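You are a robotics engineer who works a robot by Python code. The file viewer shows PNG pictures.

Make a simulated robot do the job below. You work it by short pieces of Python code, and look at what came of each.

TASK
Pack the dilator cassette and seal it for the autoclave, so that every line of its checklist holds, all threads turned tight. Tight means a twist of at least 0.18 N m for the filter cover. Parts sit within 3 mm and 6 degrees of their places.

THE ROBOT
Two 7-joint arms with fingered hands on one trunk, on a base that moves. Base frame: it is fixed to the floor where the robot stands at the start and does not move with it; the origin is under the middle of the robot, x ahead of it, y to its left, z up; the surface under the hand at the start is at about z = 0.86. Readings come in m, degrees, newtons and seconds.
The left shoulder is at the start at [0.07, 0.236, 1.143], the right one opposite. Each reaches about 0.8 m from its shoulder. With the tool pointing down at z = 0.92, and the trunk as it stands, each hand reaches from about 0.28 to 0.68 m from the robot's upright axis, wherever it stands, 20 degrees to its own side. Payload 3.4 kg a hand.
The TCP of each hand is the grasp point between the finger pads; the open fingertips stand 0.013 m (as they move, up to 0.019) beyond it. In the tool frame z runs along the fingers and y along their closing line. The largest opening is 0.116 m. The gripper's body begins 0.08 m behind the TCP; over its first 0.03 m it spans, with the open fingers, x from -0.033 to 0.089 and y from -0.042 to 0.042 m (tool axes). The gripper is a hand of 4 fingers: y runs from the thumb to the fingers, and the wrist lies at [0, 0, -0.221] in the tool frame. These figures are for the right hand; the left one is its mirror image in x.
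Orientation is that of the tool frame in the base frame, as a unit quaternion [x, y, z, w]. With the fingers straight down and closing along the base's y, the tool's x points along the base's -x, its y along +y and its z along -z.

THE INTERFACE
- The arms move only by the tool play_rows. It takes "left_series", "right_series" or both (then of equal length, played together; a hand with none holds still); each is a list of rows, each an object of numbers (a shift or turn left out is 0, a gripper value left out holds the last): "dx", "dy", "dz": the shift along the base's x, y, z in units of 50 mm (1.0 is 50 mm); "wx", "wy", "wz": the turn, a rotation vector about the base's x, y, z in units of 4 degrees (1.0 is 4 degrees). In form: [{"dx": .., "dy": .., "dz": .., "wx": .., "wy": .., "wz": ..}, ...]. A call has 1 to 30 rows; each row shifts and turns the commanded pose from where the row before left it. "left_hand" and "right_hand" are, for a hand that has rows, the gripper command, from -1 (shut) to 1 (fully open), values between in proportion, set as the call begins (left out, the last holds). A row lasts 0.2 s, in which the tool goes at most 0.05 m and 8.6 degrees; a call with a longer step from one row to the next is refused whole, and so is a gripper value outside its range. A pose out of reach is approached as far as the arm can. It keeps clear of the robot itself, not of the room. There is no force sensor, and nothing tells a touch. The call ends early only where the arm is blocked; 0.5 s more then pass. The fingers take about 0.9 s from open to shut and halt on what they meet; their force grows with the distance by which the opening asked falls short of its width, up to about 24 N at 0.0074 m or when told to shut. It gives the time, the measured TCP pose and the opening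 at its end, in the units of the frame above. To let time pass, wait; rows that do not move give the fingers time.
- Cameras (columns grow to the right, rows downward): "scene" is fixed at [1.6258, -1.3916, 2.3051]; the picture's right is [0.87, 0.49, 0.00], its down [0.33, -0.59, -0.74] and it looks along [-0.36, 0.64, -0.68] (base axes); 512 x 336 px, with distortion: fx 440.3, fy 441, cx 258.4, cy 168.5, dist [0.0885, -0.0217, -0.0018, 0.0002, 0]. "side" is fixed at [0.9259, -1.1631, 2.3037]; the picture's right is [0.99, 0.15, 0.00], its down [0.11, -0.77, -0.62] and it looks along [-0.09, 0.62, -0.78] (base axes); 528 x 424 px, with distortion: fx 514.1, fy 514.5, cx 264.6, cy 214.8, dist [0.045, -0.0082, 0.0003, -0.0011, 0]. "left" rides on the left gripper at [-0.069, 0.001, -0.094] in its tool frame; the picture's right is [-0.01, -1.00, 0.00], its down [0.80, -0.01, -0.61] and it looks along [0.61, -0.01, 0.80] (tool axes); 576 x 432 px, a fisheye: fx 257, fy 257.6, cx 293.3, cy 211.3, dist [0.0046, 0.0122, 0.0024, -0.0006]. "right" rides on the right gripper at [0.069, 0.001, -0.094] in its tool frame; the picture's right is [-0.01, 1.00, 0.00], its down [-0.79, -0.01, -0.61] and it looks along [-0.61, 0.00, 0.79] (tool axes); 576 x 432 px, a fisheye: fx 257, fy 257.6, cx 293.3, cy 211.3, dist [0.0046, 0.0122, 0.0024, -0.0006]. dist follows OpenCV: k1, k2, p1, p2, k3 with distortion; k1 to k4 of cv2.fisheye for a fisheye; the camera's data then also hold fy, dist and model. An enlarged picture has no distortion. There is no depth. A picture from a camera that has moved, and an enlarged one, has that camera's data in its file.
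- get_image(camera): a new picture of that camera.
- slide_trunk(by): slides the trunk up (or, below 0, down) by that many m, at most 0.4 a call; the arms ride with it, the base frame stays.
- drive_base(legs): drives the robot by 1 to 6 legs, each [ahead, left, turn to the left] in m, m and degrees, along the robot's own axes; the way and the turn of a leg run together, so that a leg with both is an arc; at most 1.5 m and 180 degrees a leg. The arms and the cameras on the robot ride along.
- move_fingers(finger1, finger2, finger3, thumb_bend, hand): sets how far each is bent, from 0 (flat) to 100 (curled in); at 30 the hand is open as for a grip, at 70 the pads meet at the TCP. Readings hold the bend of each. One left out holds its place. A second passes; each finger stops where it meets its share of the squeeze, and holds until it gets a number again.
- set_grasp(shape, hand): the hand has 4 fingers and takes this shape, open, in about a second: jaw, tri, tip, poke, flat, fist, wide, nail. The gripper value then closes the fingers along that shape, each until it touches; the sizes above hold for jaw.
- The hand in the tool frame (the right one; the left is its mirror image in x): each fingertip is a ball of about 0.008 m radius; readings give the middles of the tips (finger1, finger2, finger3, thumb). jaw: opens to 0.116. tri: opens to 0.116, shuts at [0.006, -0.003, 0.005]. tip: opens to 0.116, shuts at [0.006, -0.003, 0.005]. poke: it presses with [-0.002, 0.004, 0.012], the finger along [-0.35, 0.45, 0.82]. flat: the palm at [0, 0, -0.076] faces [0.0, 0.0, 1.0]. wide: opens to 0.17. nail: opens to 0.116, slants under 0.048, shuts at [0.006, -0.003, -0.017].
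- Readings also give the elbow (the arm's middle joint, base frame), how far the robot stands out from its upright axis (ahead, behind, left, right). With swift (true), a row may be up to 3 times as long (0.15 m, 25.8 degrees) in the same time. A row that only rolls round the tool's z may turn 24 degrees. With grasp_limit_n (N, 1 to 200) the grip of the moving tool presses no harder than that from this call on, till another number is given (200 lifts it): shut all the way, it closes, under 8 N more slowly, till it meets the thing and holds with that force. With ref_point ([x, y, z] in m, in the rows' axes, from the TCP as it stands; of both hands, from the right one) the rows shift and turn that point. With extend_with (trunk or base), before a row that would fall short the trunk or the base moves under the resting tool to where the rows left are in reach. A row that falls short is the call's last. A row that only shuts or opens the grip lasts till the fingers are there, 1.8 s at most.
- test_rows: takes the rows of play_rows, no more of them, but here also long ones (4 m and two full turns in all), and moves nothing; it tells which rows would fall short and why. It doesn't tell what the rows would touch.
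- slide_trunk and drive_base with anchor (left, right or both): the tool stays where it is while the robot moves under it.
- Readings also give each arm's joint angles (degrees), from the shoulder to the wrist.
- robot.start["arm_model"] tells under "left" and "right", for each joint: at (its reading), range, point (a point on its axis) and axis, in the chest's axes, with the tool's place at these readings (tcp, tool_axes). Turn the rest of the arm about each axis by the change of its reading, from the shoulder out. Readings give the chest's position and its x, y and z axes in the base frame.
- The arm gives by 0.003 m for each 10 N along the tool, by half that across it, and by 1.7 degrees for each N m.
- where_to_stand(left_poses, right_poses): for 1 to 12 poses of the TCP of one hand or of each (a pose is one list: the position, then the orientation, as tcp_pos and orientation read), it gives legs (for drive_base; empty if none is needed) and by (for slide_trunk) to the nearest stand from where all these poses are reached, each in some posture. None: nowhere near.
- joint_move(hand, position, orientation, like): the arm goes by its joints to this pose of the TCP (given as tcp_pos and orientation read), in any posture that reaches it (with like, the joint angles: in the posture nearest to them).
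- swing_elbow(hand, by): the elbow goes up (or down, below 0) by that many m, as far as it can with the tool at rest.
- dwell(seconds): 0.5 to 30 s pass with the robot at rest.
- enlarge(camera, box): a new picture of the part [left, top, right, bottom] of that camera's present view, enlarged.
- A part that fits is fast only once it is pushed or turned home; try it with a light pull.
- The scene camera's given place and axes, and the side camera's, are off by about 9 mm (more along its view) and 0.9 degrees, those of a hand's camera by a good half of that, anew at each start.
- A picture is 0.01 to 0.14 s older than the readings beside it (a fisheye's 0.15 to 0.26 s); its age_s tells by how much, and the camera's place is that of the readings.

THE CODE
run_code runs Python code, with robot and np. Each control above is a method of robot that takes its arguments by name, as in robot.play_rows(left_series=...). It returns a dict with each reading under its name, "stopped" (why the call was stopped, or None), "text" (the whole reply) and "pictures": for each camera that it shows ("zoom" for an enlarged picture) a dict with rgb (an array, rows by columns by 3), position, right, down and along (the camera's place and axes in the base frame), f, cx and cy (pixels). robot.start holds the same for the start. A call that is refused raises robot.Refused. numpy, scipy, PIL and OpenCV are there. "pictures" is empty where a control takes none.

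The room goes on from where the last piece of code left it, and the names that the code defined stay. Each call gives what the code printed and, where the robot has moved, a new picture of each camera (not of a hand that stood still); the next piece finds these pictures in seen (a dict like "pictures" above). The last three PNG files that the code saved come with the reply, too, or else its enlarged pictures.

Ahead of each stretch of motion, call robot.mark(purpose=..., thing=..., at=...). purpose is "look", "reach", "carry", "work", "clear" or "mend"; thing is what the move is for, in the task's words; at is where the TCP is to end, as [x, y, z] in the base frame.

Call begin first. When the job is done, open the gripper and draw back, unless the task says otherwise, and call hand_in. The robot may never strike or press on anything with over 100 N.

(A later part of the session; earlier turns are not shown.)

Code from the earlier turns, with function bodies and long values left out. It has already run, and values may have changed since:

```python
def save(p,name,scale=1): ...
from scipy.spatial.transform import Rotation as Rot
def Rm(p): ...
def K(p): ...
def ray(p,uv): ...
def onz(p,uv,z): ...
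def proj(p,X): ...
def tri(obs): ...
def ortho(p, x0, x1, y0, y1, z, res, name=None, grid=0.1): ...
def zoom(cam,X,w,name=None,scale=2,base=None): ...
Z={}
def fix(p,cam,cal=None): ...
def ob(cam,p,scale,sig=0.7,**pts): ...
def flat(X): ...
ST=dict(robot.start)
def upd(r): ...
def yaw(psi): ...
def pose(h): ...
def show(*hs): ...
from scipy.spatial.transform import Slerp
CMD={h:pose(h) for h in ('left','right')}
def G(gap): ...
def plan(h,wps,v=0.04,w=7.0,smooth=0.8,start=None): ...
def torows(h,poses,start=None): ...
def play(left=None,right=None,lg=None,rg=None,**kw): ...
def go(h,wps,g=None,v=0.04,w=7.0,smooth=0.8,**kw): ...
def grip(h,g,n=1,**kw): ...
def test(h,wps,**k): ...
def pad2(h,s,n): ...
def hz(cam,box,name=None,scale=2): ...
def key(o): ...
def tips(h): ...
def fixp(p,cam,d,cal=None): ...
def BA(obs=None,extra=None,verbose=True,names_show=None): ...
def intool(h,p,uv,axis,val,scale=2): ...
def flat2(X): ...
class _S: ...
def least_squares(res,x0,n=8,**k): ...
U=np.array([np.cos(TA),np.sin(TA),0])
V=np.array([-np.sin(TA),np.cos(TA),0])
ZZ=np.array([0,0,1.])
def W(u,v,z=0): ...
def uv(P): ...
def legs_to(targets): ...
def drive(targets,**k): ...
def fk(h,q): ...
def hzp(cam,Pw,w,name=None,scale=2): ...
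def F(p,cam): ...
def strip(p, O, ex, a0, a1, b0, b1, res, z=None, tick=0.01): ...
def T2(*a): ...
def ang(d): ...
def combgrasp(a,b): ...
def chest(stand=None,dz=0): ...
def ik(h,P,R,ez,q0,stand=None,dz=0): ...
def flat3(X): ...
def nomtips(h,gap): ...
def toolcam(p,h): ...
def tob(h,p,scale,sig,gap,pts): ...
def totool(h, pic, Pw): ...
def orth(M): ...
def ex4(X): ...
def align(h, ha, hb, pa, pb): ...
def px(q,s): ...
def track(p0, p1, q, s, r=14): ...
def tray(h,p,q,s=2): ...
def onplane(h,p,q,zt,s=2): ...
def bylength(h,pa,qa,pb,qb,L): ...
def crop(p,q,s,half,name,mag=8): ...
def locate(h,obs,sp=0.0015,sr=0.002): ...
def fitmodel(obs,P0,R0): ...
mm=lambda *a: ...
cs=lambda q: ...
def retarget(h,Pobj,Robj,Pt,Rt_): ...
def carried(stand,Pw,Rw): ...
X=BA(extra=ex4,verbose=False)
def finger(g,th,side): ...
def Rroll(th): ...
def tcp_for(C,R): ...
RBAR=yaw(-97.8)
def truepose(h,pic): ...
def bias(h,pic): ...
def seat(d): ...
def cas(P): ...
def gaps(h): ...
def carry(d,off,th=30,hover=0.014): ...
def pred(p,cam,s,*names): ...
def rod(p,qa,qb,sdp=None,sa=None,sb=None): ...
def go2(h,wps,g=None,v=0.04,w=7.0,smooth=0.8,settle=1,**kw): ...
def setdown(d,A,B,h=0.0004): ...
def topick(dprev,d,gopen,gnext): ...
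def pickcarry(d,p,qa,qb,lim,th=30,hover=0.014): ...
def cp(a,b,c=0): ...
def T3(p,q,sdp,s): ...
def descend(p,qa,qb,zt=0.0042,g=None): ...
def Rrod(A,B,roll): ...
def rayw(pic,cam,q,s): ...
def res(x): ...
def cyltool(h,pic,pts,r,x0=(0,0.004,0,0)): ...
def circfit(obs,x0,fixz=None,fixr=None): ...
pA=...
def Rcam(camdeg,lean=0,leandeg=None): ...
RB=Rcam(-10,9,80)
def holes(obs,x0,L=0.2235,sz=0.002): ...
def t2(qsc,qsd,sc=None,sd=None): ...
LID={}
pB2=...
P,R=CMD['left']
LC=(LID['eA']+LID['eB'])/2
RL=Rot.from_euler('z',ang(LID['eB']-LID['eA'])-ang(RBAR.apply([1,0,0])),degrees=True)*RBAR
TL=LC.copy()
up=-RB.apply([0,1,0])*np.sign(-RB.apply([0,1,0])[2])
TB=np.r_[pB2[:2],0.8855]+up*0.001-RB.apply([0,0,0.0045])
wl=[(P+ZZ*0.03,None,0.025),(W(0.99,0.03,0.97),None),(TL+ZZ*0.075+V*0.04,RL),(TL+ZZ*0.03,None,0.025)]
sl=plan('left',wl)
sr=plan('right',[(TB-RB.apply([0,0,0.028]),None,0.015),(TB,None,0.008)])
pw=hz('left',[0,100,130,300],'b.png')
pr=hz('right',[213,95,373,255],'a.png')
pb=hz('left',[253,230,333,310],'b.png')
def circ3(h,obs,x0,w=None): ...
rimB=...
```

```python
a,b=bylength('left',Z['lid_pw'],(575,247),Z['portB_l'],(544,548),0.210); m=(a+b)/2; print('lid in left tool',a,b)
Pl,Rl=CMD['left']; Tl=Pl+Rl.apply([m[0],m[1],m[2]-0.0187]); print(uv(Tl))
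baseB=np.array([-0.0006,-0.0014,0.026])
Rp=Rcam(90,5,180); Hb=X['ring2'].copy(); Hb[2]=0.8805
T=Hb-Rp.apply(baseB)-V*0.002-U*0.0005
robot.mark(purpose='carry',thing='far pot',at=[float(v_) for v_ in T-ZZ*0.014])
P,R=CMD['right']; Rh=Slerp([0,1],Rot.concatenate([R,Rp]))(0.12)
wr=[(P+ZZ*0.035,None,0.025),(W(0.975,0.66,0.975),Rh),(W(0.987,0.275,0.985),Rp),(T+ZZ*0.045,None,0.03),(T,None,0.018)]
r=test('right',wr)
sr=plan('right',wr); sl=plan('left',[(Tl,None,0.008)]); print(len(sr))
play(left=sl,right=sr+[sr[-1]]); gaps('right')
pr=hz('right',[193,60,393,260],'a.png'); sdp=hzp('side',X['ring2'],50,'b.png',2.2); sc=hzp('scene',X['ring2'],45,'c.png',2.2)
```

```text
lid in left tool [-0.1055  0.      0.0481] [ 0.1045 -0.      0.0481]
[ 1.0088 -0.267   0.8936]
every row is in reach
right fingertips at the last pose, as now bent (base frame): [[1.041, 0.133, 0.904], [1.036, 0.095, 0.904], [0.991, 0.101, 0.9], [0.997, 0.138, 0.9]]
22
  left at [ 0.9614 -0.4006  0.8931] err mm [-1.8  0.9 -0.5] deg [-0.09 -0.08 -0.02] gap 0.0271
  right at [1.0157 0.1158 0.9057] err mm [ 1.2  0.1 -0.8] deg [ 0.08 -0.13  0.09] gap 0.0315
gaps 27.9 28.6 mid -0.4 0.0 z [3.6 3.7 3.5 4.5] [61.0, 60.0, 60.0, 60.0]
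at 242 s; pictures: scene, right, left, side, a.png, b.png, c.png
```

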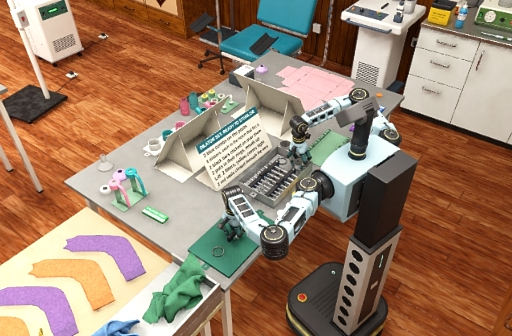

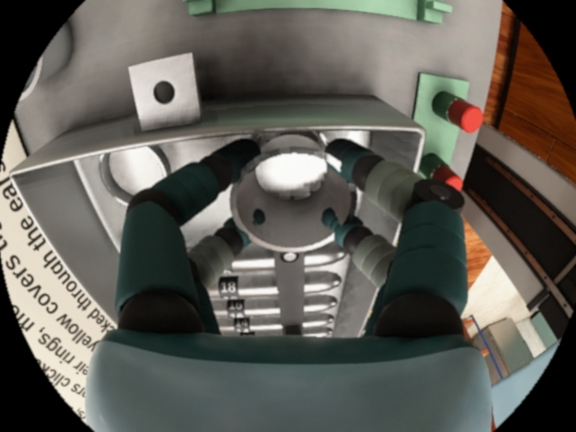

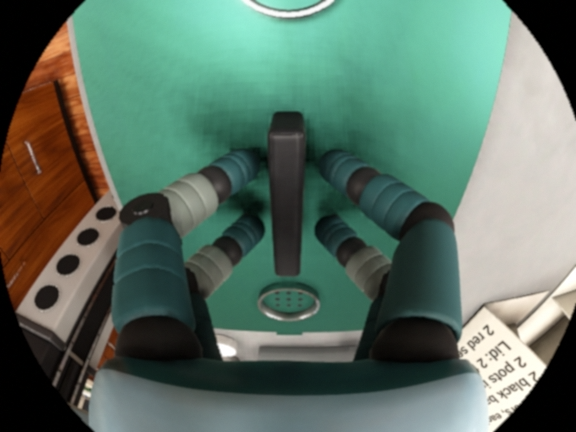

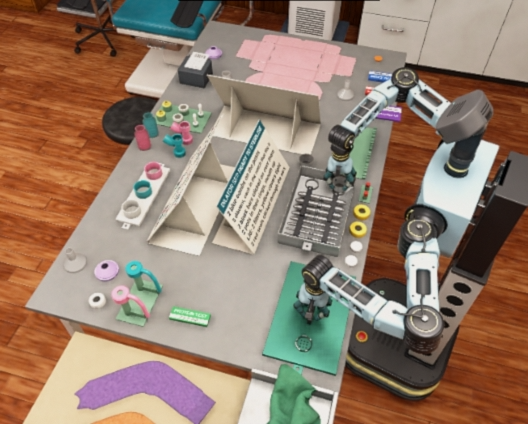

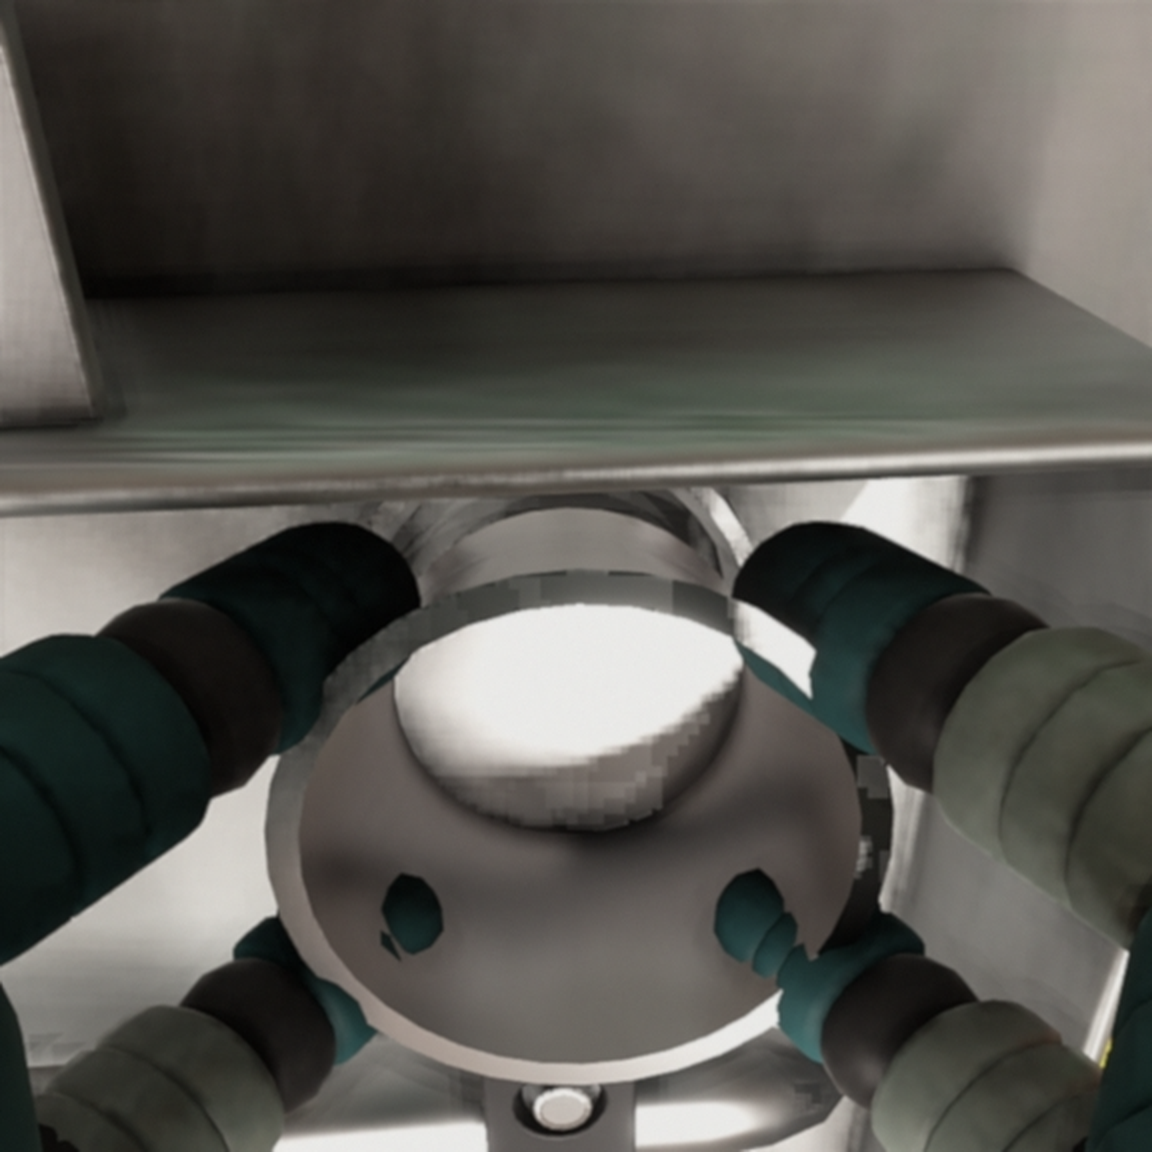

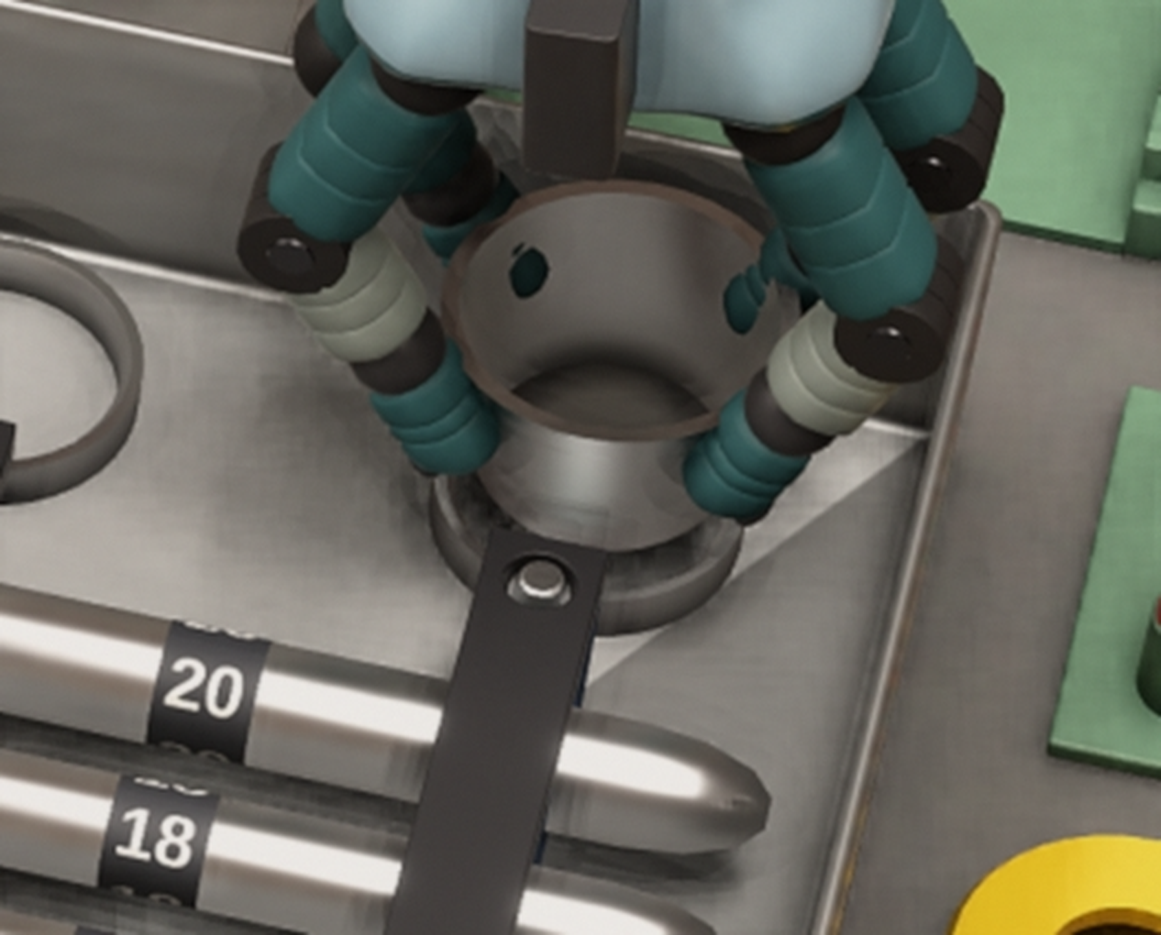

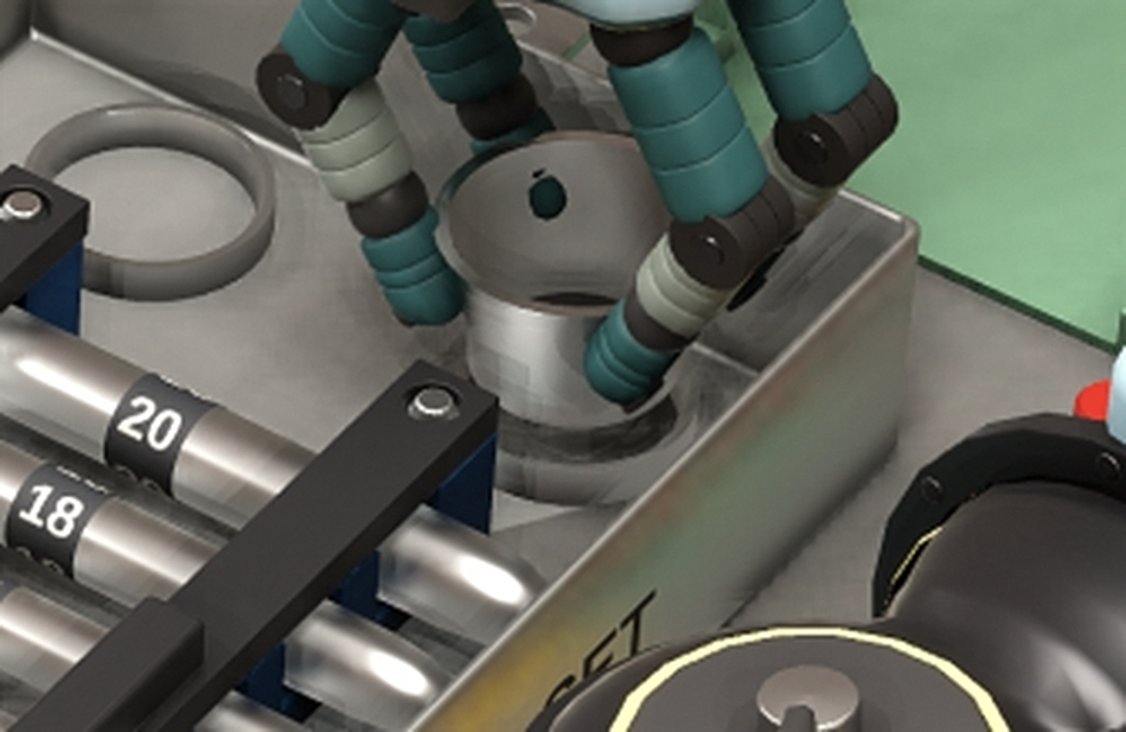

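```python
qe=hz('right',[114,42,214,142],'a.png'); Z['earB_r']=qe
def potnow(pr,rim,base):
    c,n=circ3('right',[(pr,rim,0.0285,0,1),(pr,base,0.0222,0.034,0.3)],[0,0,-0.008,0,0])
    Pt,Rt=truepose('right',pr); Cb=Pt+Rt.apply(c+n*0.034); N=Rt.apply(n); print('base',uv(Cb).round(4),'rim',uv(Pt+Rt.apply(c)).round(4),'axis tilt (u,v) deg',np.degrees(uv(-N)[:2]).round(1)); return Cb,N
locate('right',[(pr,(561,1110),2,X['p2b'])]); bias('right',pr)
rim=[(420,606),(500,580),(590,570),(680,580),(735,600),(815,650),(885,770),(895,830),(880,905),(775,1025),(690,1068),(580,1083),(470,1071),(378,1035),(280,915),(265,830),(277,760),(330,675)]
Cb,N=potnow(pr,rim,[(430,565),(490,524),(570,508),(650,520),(710,560)])
print('ear predicted at',proj(F(qe,'right'),X['earB'])[0]*2)
print('by fixed cameras'); circfit([(sdp,'side',2.2,[(444,300),(470,235),(540,192),(620,180),(700,197),(765,240),(475,385),(540,428),(620,441),(700,432)]),(sc,'scene',2.2,[(437,215),(460,170),(530,137),(600,131),(455,272),(510,307),(600,315)])],np.r_[X['ring2'][:2],0.914,0.0285]); print(uv(X['ring2']))
```

```text
located [ 0.   -0.01  0.01] [ 1.3  0.  -0.2] res px [ 0.1 -0. ]
true-cmd (u,v,z) mm [1.2 1.3 0.8] rot [ 0.08 -0.02 -0.05]
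centre in tool [-0.8  0.6 -8.5] tilt [-0.8 -2.3] rms 0.2
base [0.992  0.2523 0.8819] rim [0.9904 0.2527 0.9158] axis tilt (u,v) deg [-2.7  0.7]
ear predicted at [688.8306 693.8494]
by fixed cameras
centre [0.9907 0.2536 0.9155] dia 56.1 rms 0.45
[0.9908 0.2537 0.8745]
at 242 s; pictures: a.png
```

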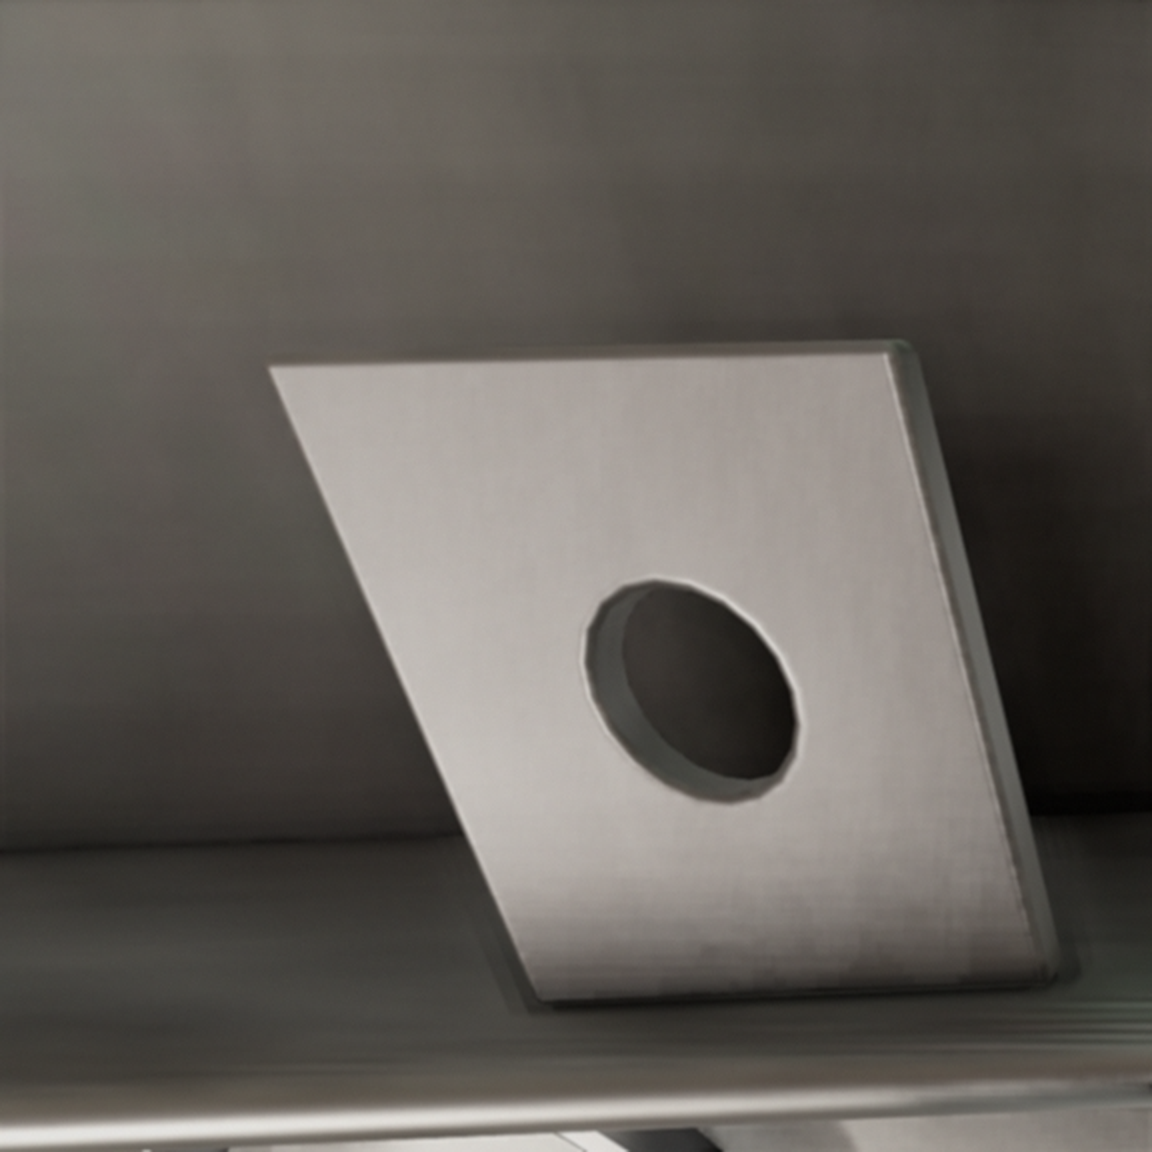

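```python
P,R=CMD['right']; T=P-U*0.0011+V*0.0009-ZZ*0.016
robot.mark(purpose='carry',thing='far pot',at=[float(v_) for v_ in T])
go2('right',[(T+ZZ*0.012,None,0.004),(T,None,0.006)],smooth=0.4,settle=1); gaps('right')
pr=hz('right',[193,60,393,260],'a.png'); sdp=hzp('side',X['ring2'],50,'b.png',2.2); sc=hzp('scene',X['ring2'],45,'c.png',2.2)
```

```text
right at [1.0173 0.1169 0.8911] err mm [3.8 0.2 0.6] deg [ 0.08 -0.13  0.09] gap 0.032
gaps 26.4 28.0 mid 0.3 0.3 z [3.6 3.7 2.3 2.9] [61.0, 60.0, 61.0, 59.0]
at 244 s; pictures: scene, right, side, a.png, b.png, c.png
```

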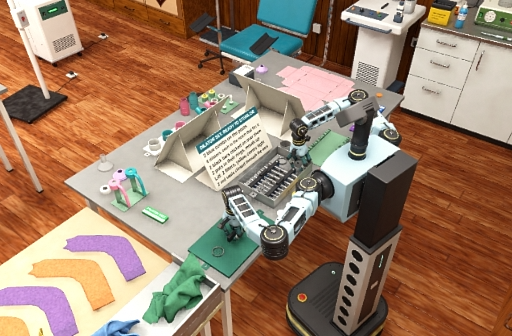

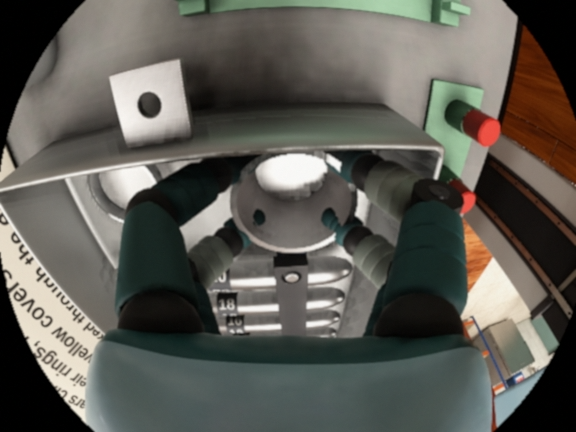

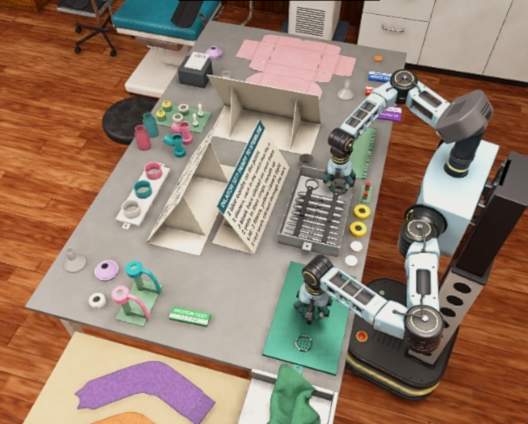

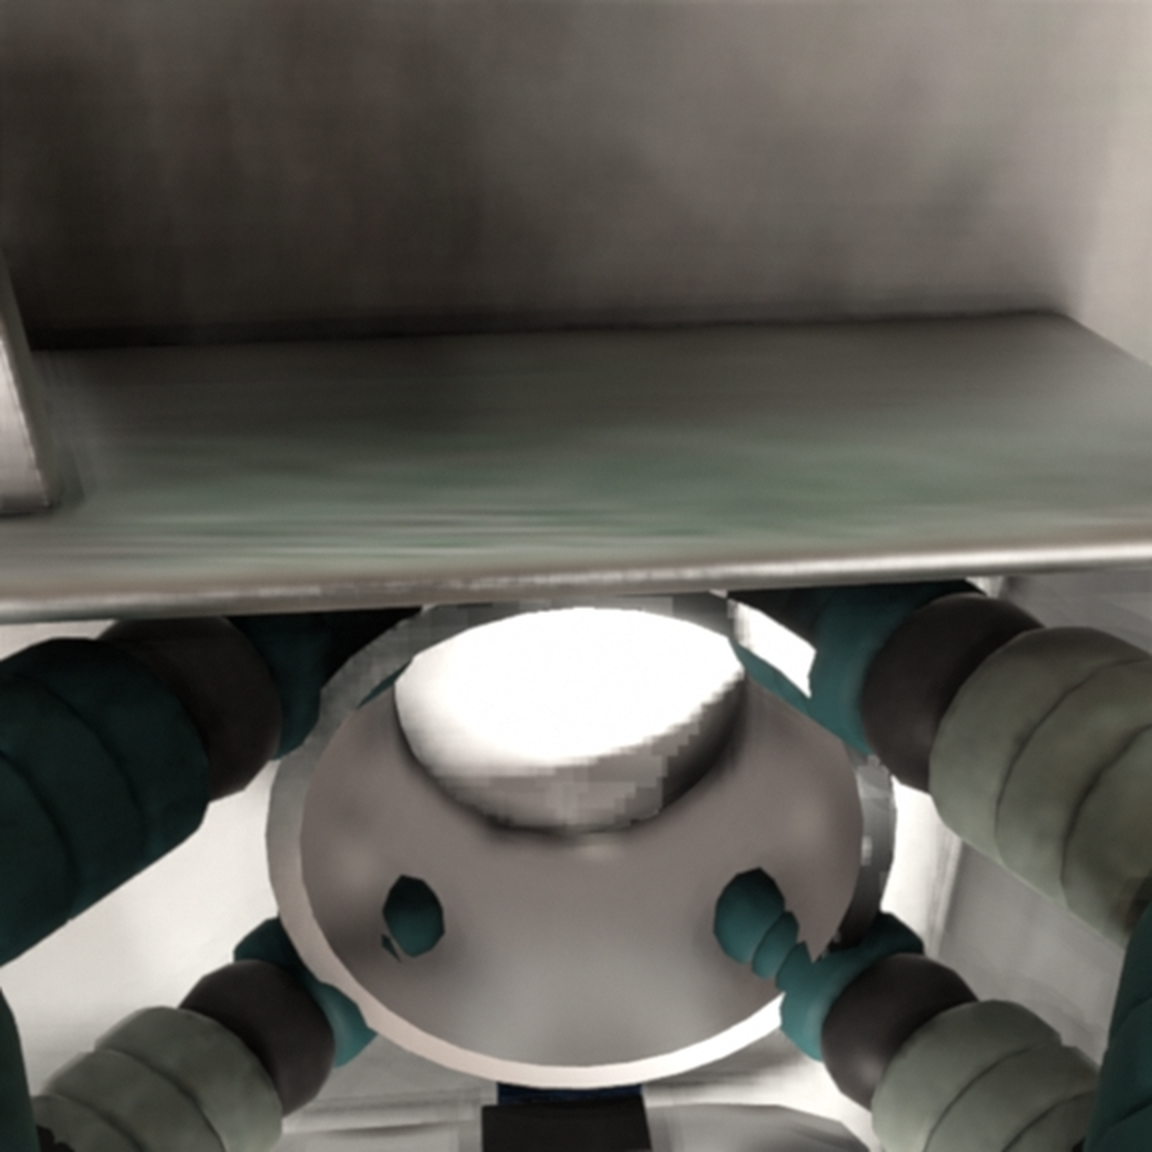

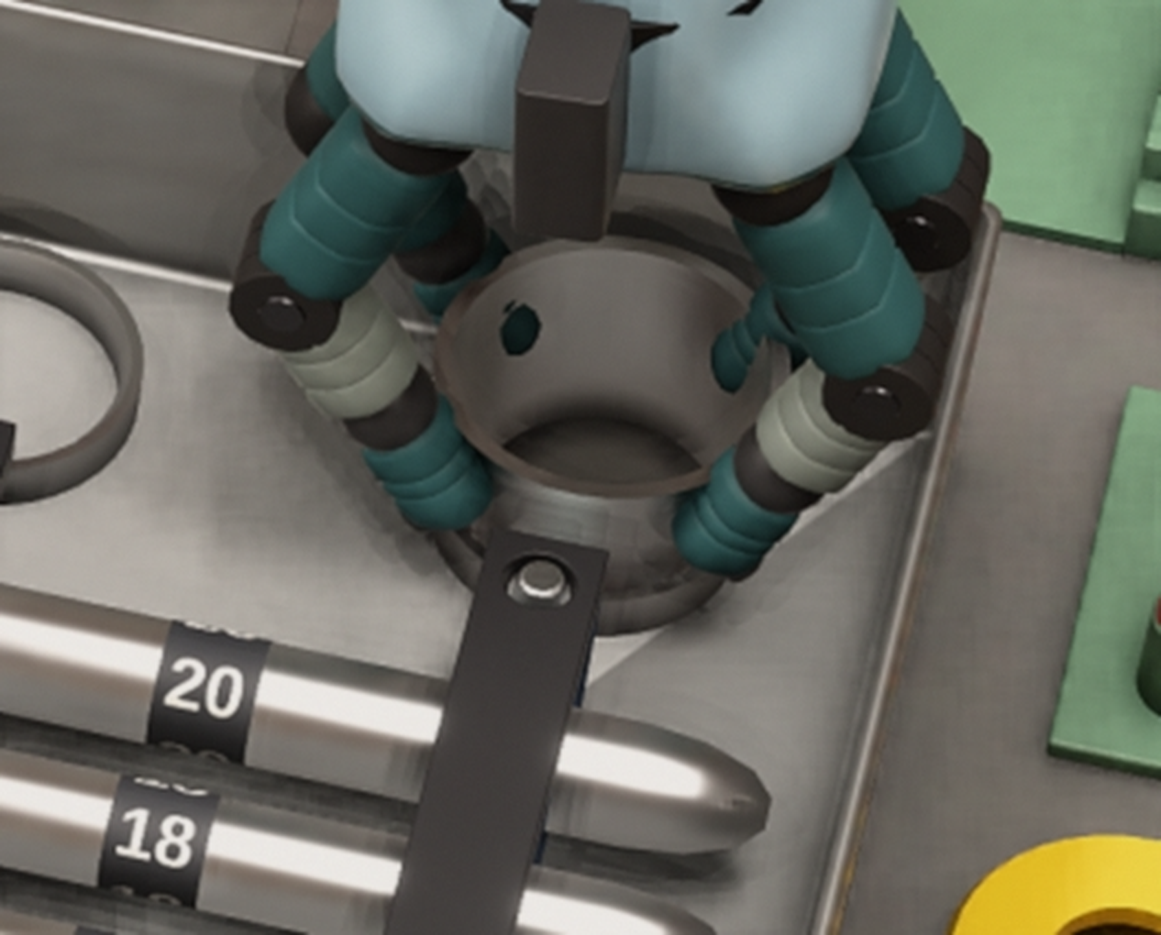

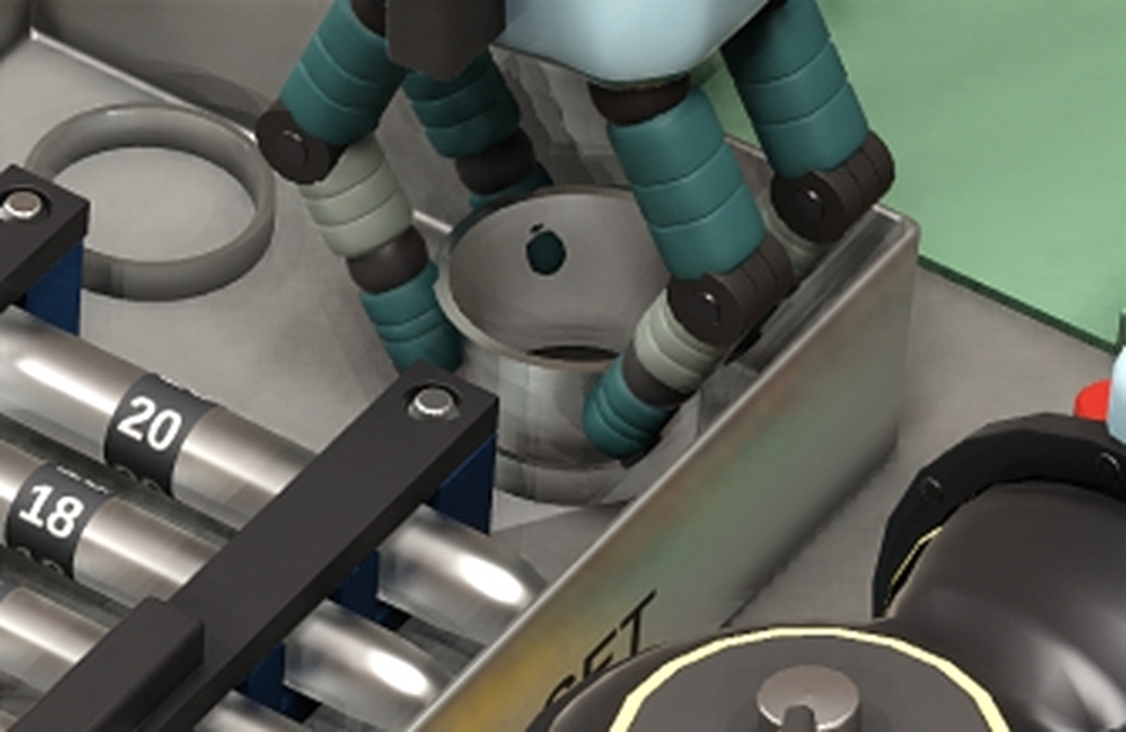

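```python
print('PIP outer (its side face)'); t2((706,302),(877,402),sc,sdp); print('PIP inner'); t2((292,147),(282,312),sc,sdp)
print('DIP outer'); t2((660,375),(778,472),sc,sdp); print('tip outer'); t2((617,422),(715,528),sc,sdp)
print('wall corner'); t2((912,222),(992,212),sc,sdp)
P,R=pose('right'); print([uv(P+R.apply(t)).round(4) for t in ST['right_fingertips']])
```

```text
PIP outer (its side face)
[1.0338 0.2276 0.9361] [-0.5  0.9  0.3 -0.8]
PIP inner
[0.9402 0.2277 0.9269] [ 0.2 -0.3 -0.1  0.3]
DIP outer
[1.0205 0.2369 0.9046] [ 0.2 -0.3 -0.1  0.2]
tip outer
[1.0125 0.2363 0.8887] [ 0.5 -0.7 -0.2  0.7]
wall corner
[1.0437 0.2878 0.9197] [-0.6  1.1  0.3 -1. ]
[array([1.0137, 0.2736, 0.8895]), array([1.0146, 0.2351, 0.8894]), array([0.9706, 0.2347, 0.8868]), array([0.9714, 0.2729, 0.8864])]
at 244 s; pictures: none, as the robot has not moved
```

```python
P,R=CMD['right']; robot.mark(purpose='clear',thing='far pot',at=[float(v_) for v_ in P+ZZ*0.04])
grip('right',G(0.048),grasp_limit_n=6); gaps('right')
RA=Rcam(72,7,-18); TA=np.r_[pA[:2],0.8855]-RA.apply([0,0,0.0045])-V*0.001
Rh=Slerp([0,1],Rot.concatenate([R,RA]))(0.9)
wr=[(P+ZZ*0.032,None,0.016),(W(0.975,0.265,0.95),None,0.03),(W(0.875,0.335,0.955),Rh,0.035),(TA-RA.apply([0,0,0.035]),RA,0.03),(TA,None,0.014)]
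r=test('right',wr); s=plan('right',wr); s=s+[s[-1]]; print(len(s),[round(float(x[0][2]),3) for x in s])
play(right=s[:4])
robot.mark(purpose='reach',thing='second pot',at=[float(v_) for v_ in TA])
sc=hzp('scene',X['ring2'],45,'c.png',2.2); sdp=hzp('side',X['ring2'],50,'b.png',2.2)
```

```text
right at [1.0173 0.1169 0.8913] err mm [3.8 0.2 0.8] deg [ 0.08 -0.13  0.09] gap 0.0488
gaps 48.4 48.3 mid -0.3 0.1 z [4.1 4.7 3.5 3.9] [54.0, 53.0, 53.0, 53.0]
every row is in reach
right fingertips at the last pose, as now bent (base frame): [[0.923, 0.236, 0.882], [0.906, 0.202, 0.882], [0.849, 0.229, 0.89], [0.866, 0.264, 0.89]]
14 [0.893, 0.903, 0.92, 0.939, 0.95, 0.952, 0.953, 0.948, 0.931, 0.915, 0.901, 0.892, 0.89, 0.89]
  right at [1.0055 0.1293 0.9403] err mm [2.1 1.5 1.1] deg [-0.3  -0.13 -0.02] gap 0.0469
at 246 s; pictures: scene, right, side, c.png, b.png
```

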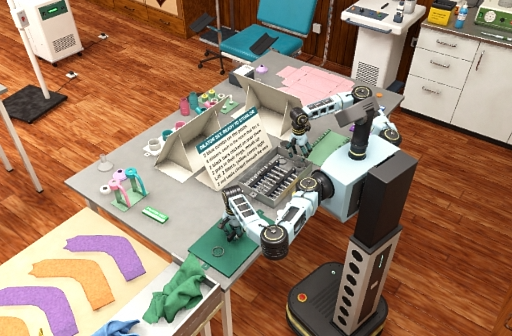

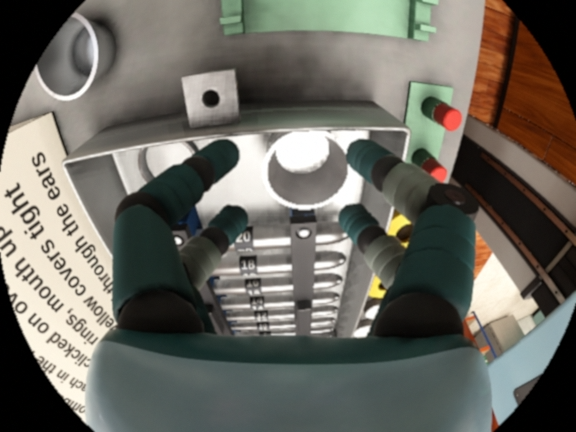

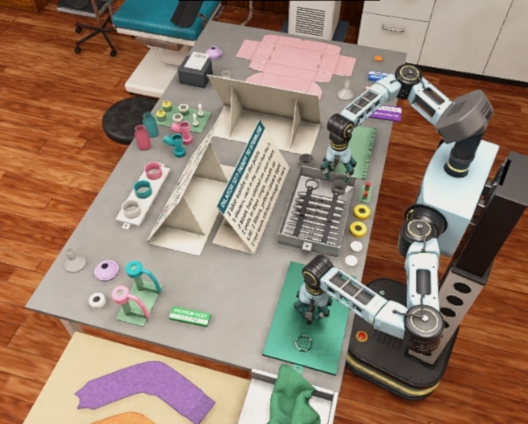

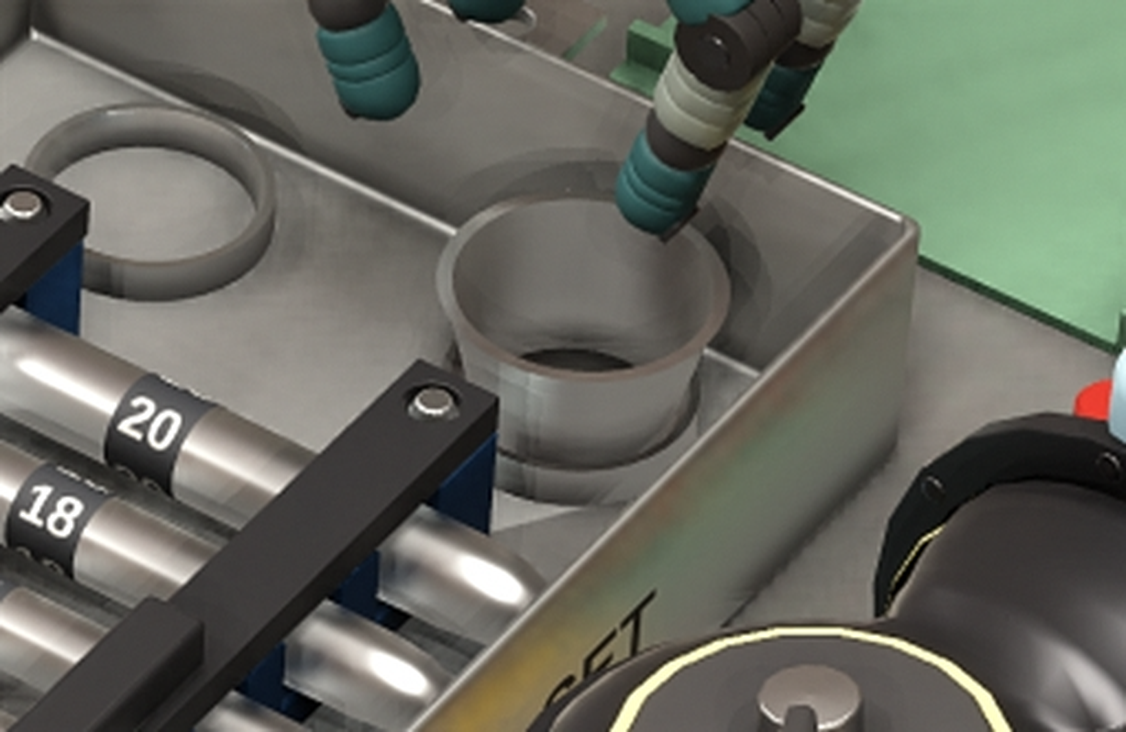

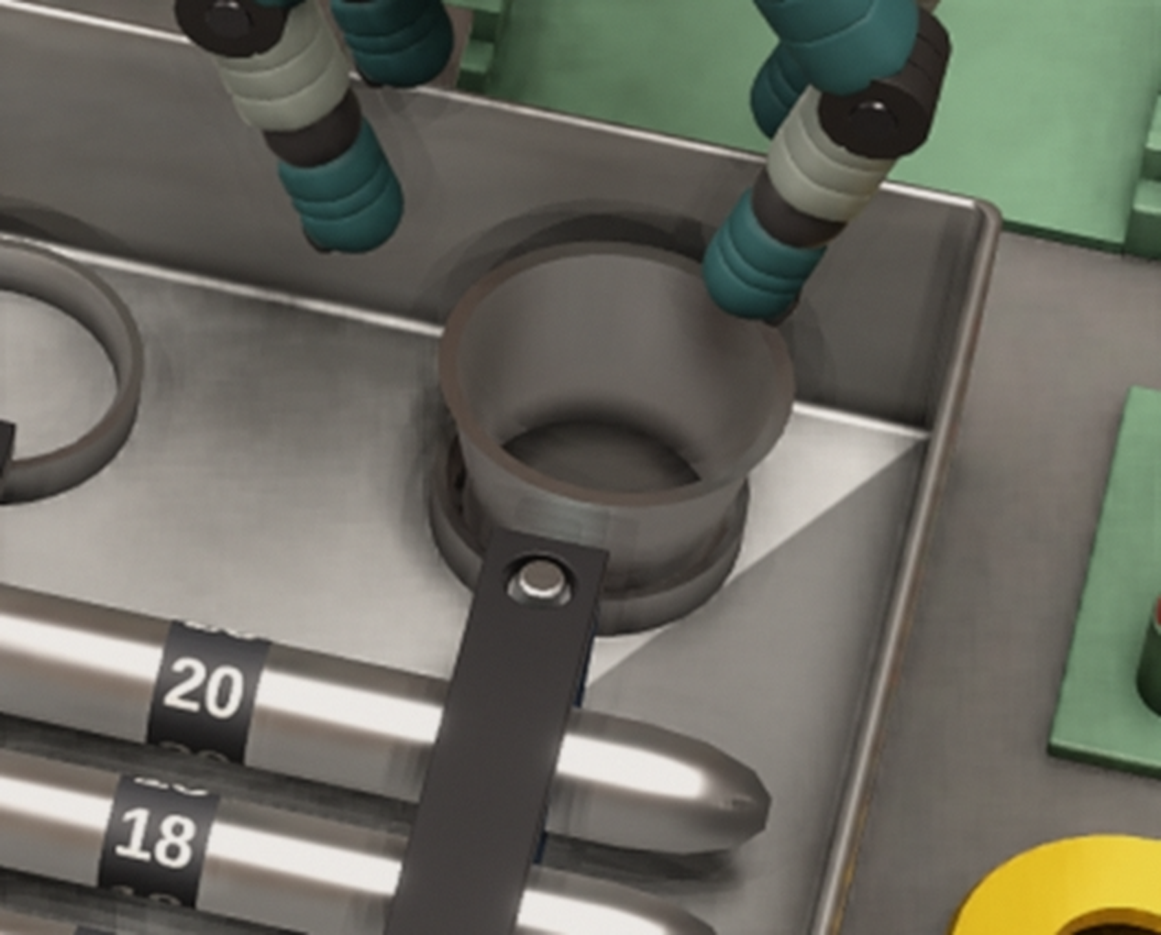

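```python
circfit([(sdp,'side',2.2,[(440,362),(468,295),(535,253),(615,241),(690,255),(794,385),(765,455),(700,495),(615,505),(530,487),(465,435)]),(sc,'scene',2.2,[(435,278),(460,228),(530,198),(600,195),(731,295),(700,350),(650,374),(585,381),(510,365),(455,328)])],np.r_[X['ring2'][:2],0.9,0.0285])
play(right=s[4:],rg=G(0.060)); gaps('right')
pr=hz('right',[213,95,373,255],'a.png'); sdp=hzp('side',TA,70,'b.png',2.2)
```

```text
centre [0.9916 0.2551 0.8992] dia 56.5 rms 0.29
  right at [0.8859 0.2307 0.8887] err mm [ 1.5 -0.8 -1.3] deg [-0.    0.07  0.09] gap 0.0592
gaps 58.6 60.8 mid 0.2 -0.4 z [5.5 4.2 5.9 5.1] [49.0, 50.0, 50.0, 50.0]
at 248 s; pictures: scene, right, side, a.png, b.png
```

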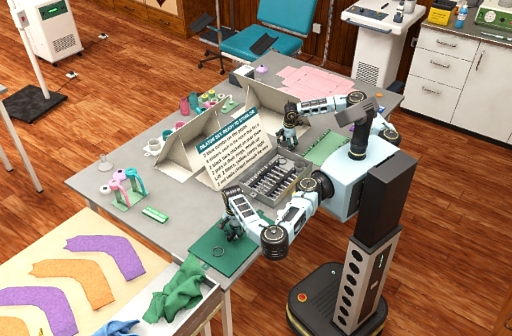

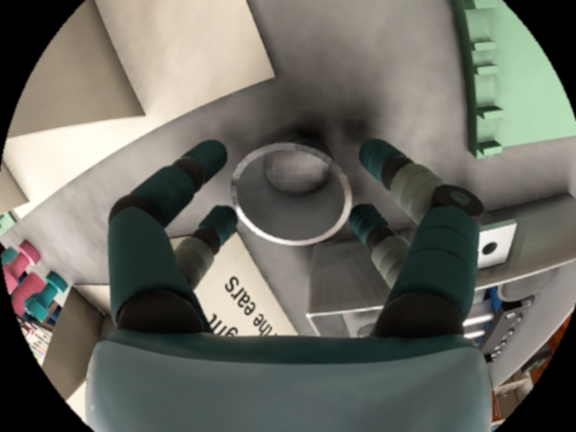

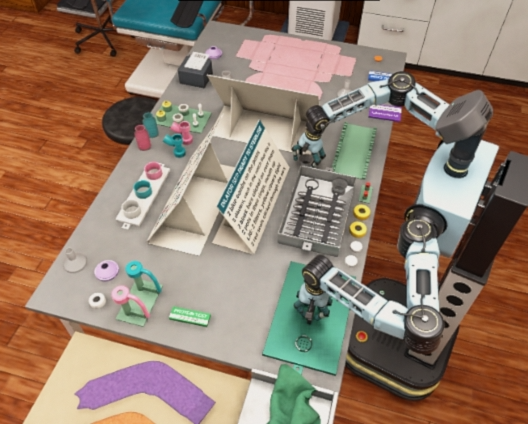

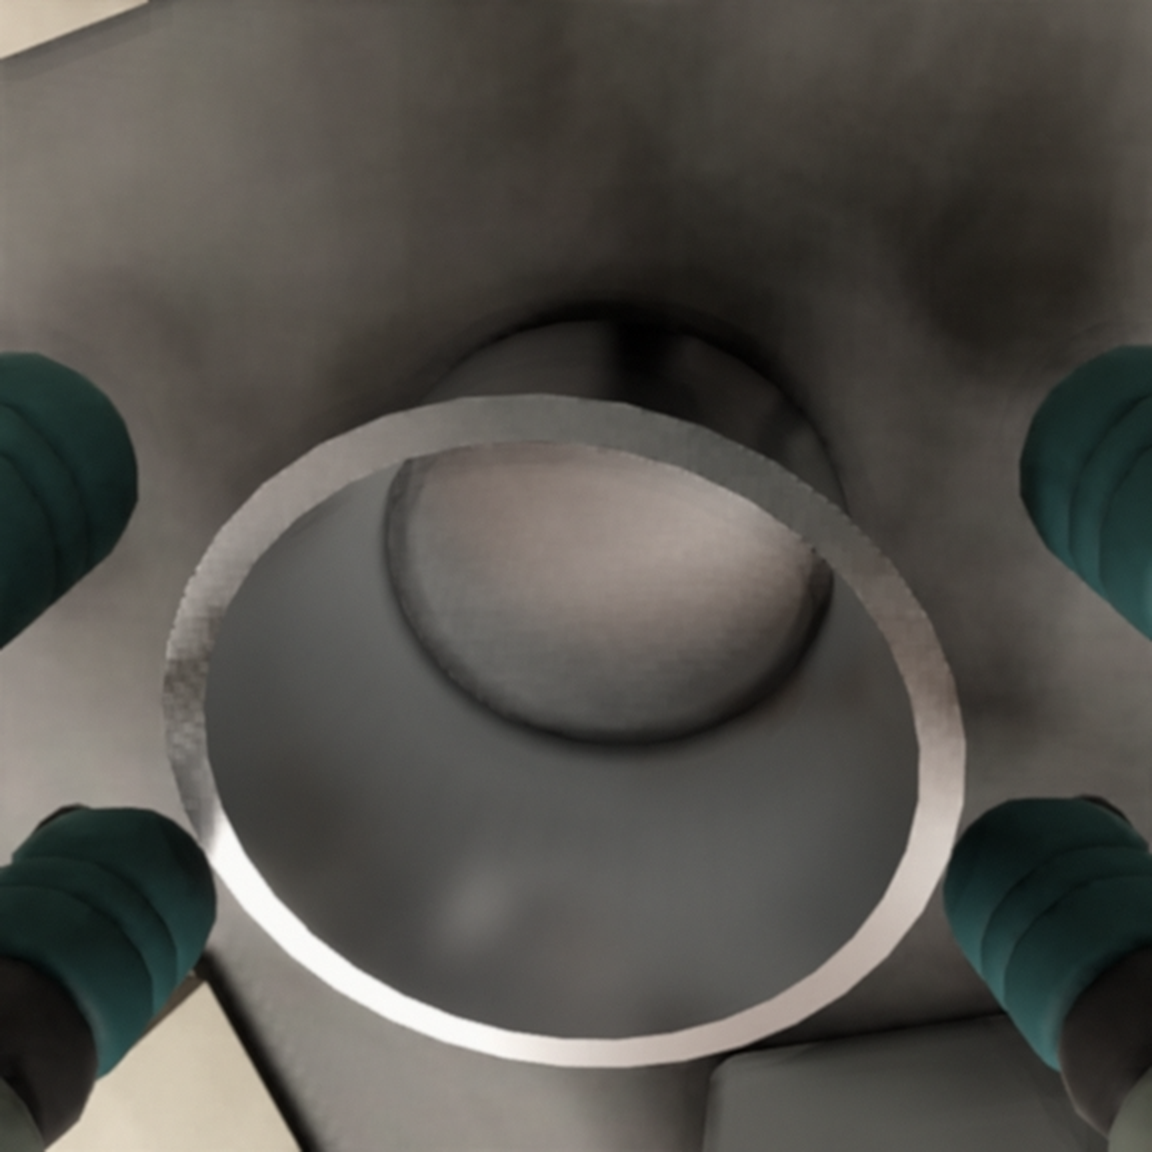

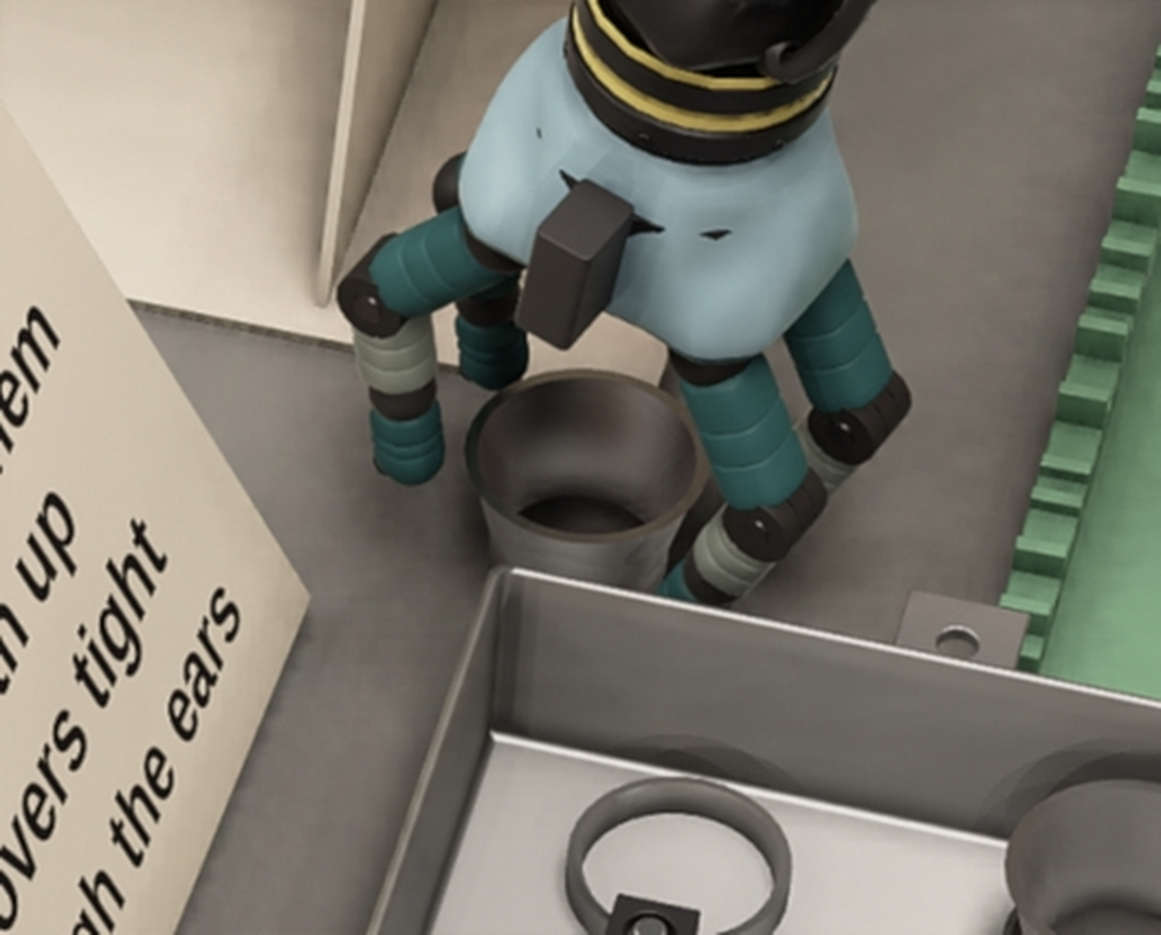

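```python
grip('right',-1,n=2,grasp_limit_n=9); gaps('right')
if 0.024<ST['right_finger_gap']<0.045:
    Rp=Rcam(90,5,0); Hb=X['ring1'].copy(); Hb[2]=0.8805
    T=Hb-Rp.apply([-0.001,0.0008,0.0258])-V*0.0012-U*0.001
    robot.mark(purpose='carry',thing='second pot',at=[float(v_) for v_ in T-ZZ*0.015])
    P,R=CMD['right']
    wr=[(P+ZZ*0.05+U*0.004,None,0.028),(W(0.862,0.325,0.966),None,0.03),(T+ZZ*0.06+V*0.008,Rp,0.035),(T+ZZ*0.03,None,0.025),(T,None,0.015)]
    r=test('right',wr); print([uv(x[0]).round(3) for x in plan('right',wr)])
    go2('right',wr,settle=2); gaps('right')
pr=hz('right',[193,60,393,260],'a.png'); sdp=hzp('side',X['ring1'],50,'b.png',2.2); sc=hzp('scene',X['ring1'],45,'c.png',2.2)
```

```text
right at [0.8859 0.2308 0.8885] err mm [ 1.5 -0.7 -1.5] deg [-0.    0.07  0.09] gap 0.0303
gaps 29.0 30.4 mid 0.7 0.6 z [4.6 4.5 3.4 3.4] [60.0, 59.0, 60.0, 60.0]
every row is in reach
right fingertips at the last pose, as now bent (base frame): [[0.944, 0.147, 0.899], [0.94, 0.109, 0.899], [0.894, 0.115, 0.904], [0.9, 0.153, 0.904]]
[array([0.845, 0.349, 0.895]), array([0.847, 0.349, 0.914]), array([0.851, 0.344, 0.94 ]), array([0.861, 0.327, 0.959]), array([0.872, 0.303, 0.966]), array([0.883, 0.279, 0.965]), array([0.89 , 0.261, 0.955]), array([0.891, 0.254, 0.936]), array([0.891, 0.253, 0.919]), array([0.891, 0.253, 0.909]), array([0.891, 0.253, 0.906])]
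  right at [0.9197 0.1312 0.906 ] err mm [ 2.2  1.4 -0.3] deg [-0.19 -0.11 -0.14] gap 0.0302
gaps 29.0 30.4 mid 0.7 0.6 z [4.6 4.5 3.4 3.4] [60.0, 59.0, 60.0, 60.0]
at 253 s; pictures: scene, right, side, a.png, b.png, c.png
```

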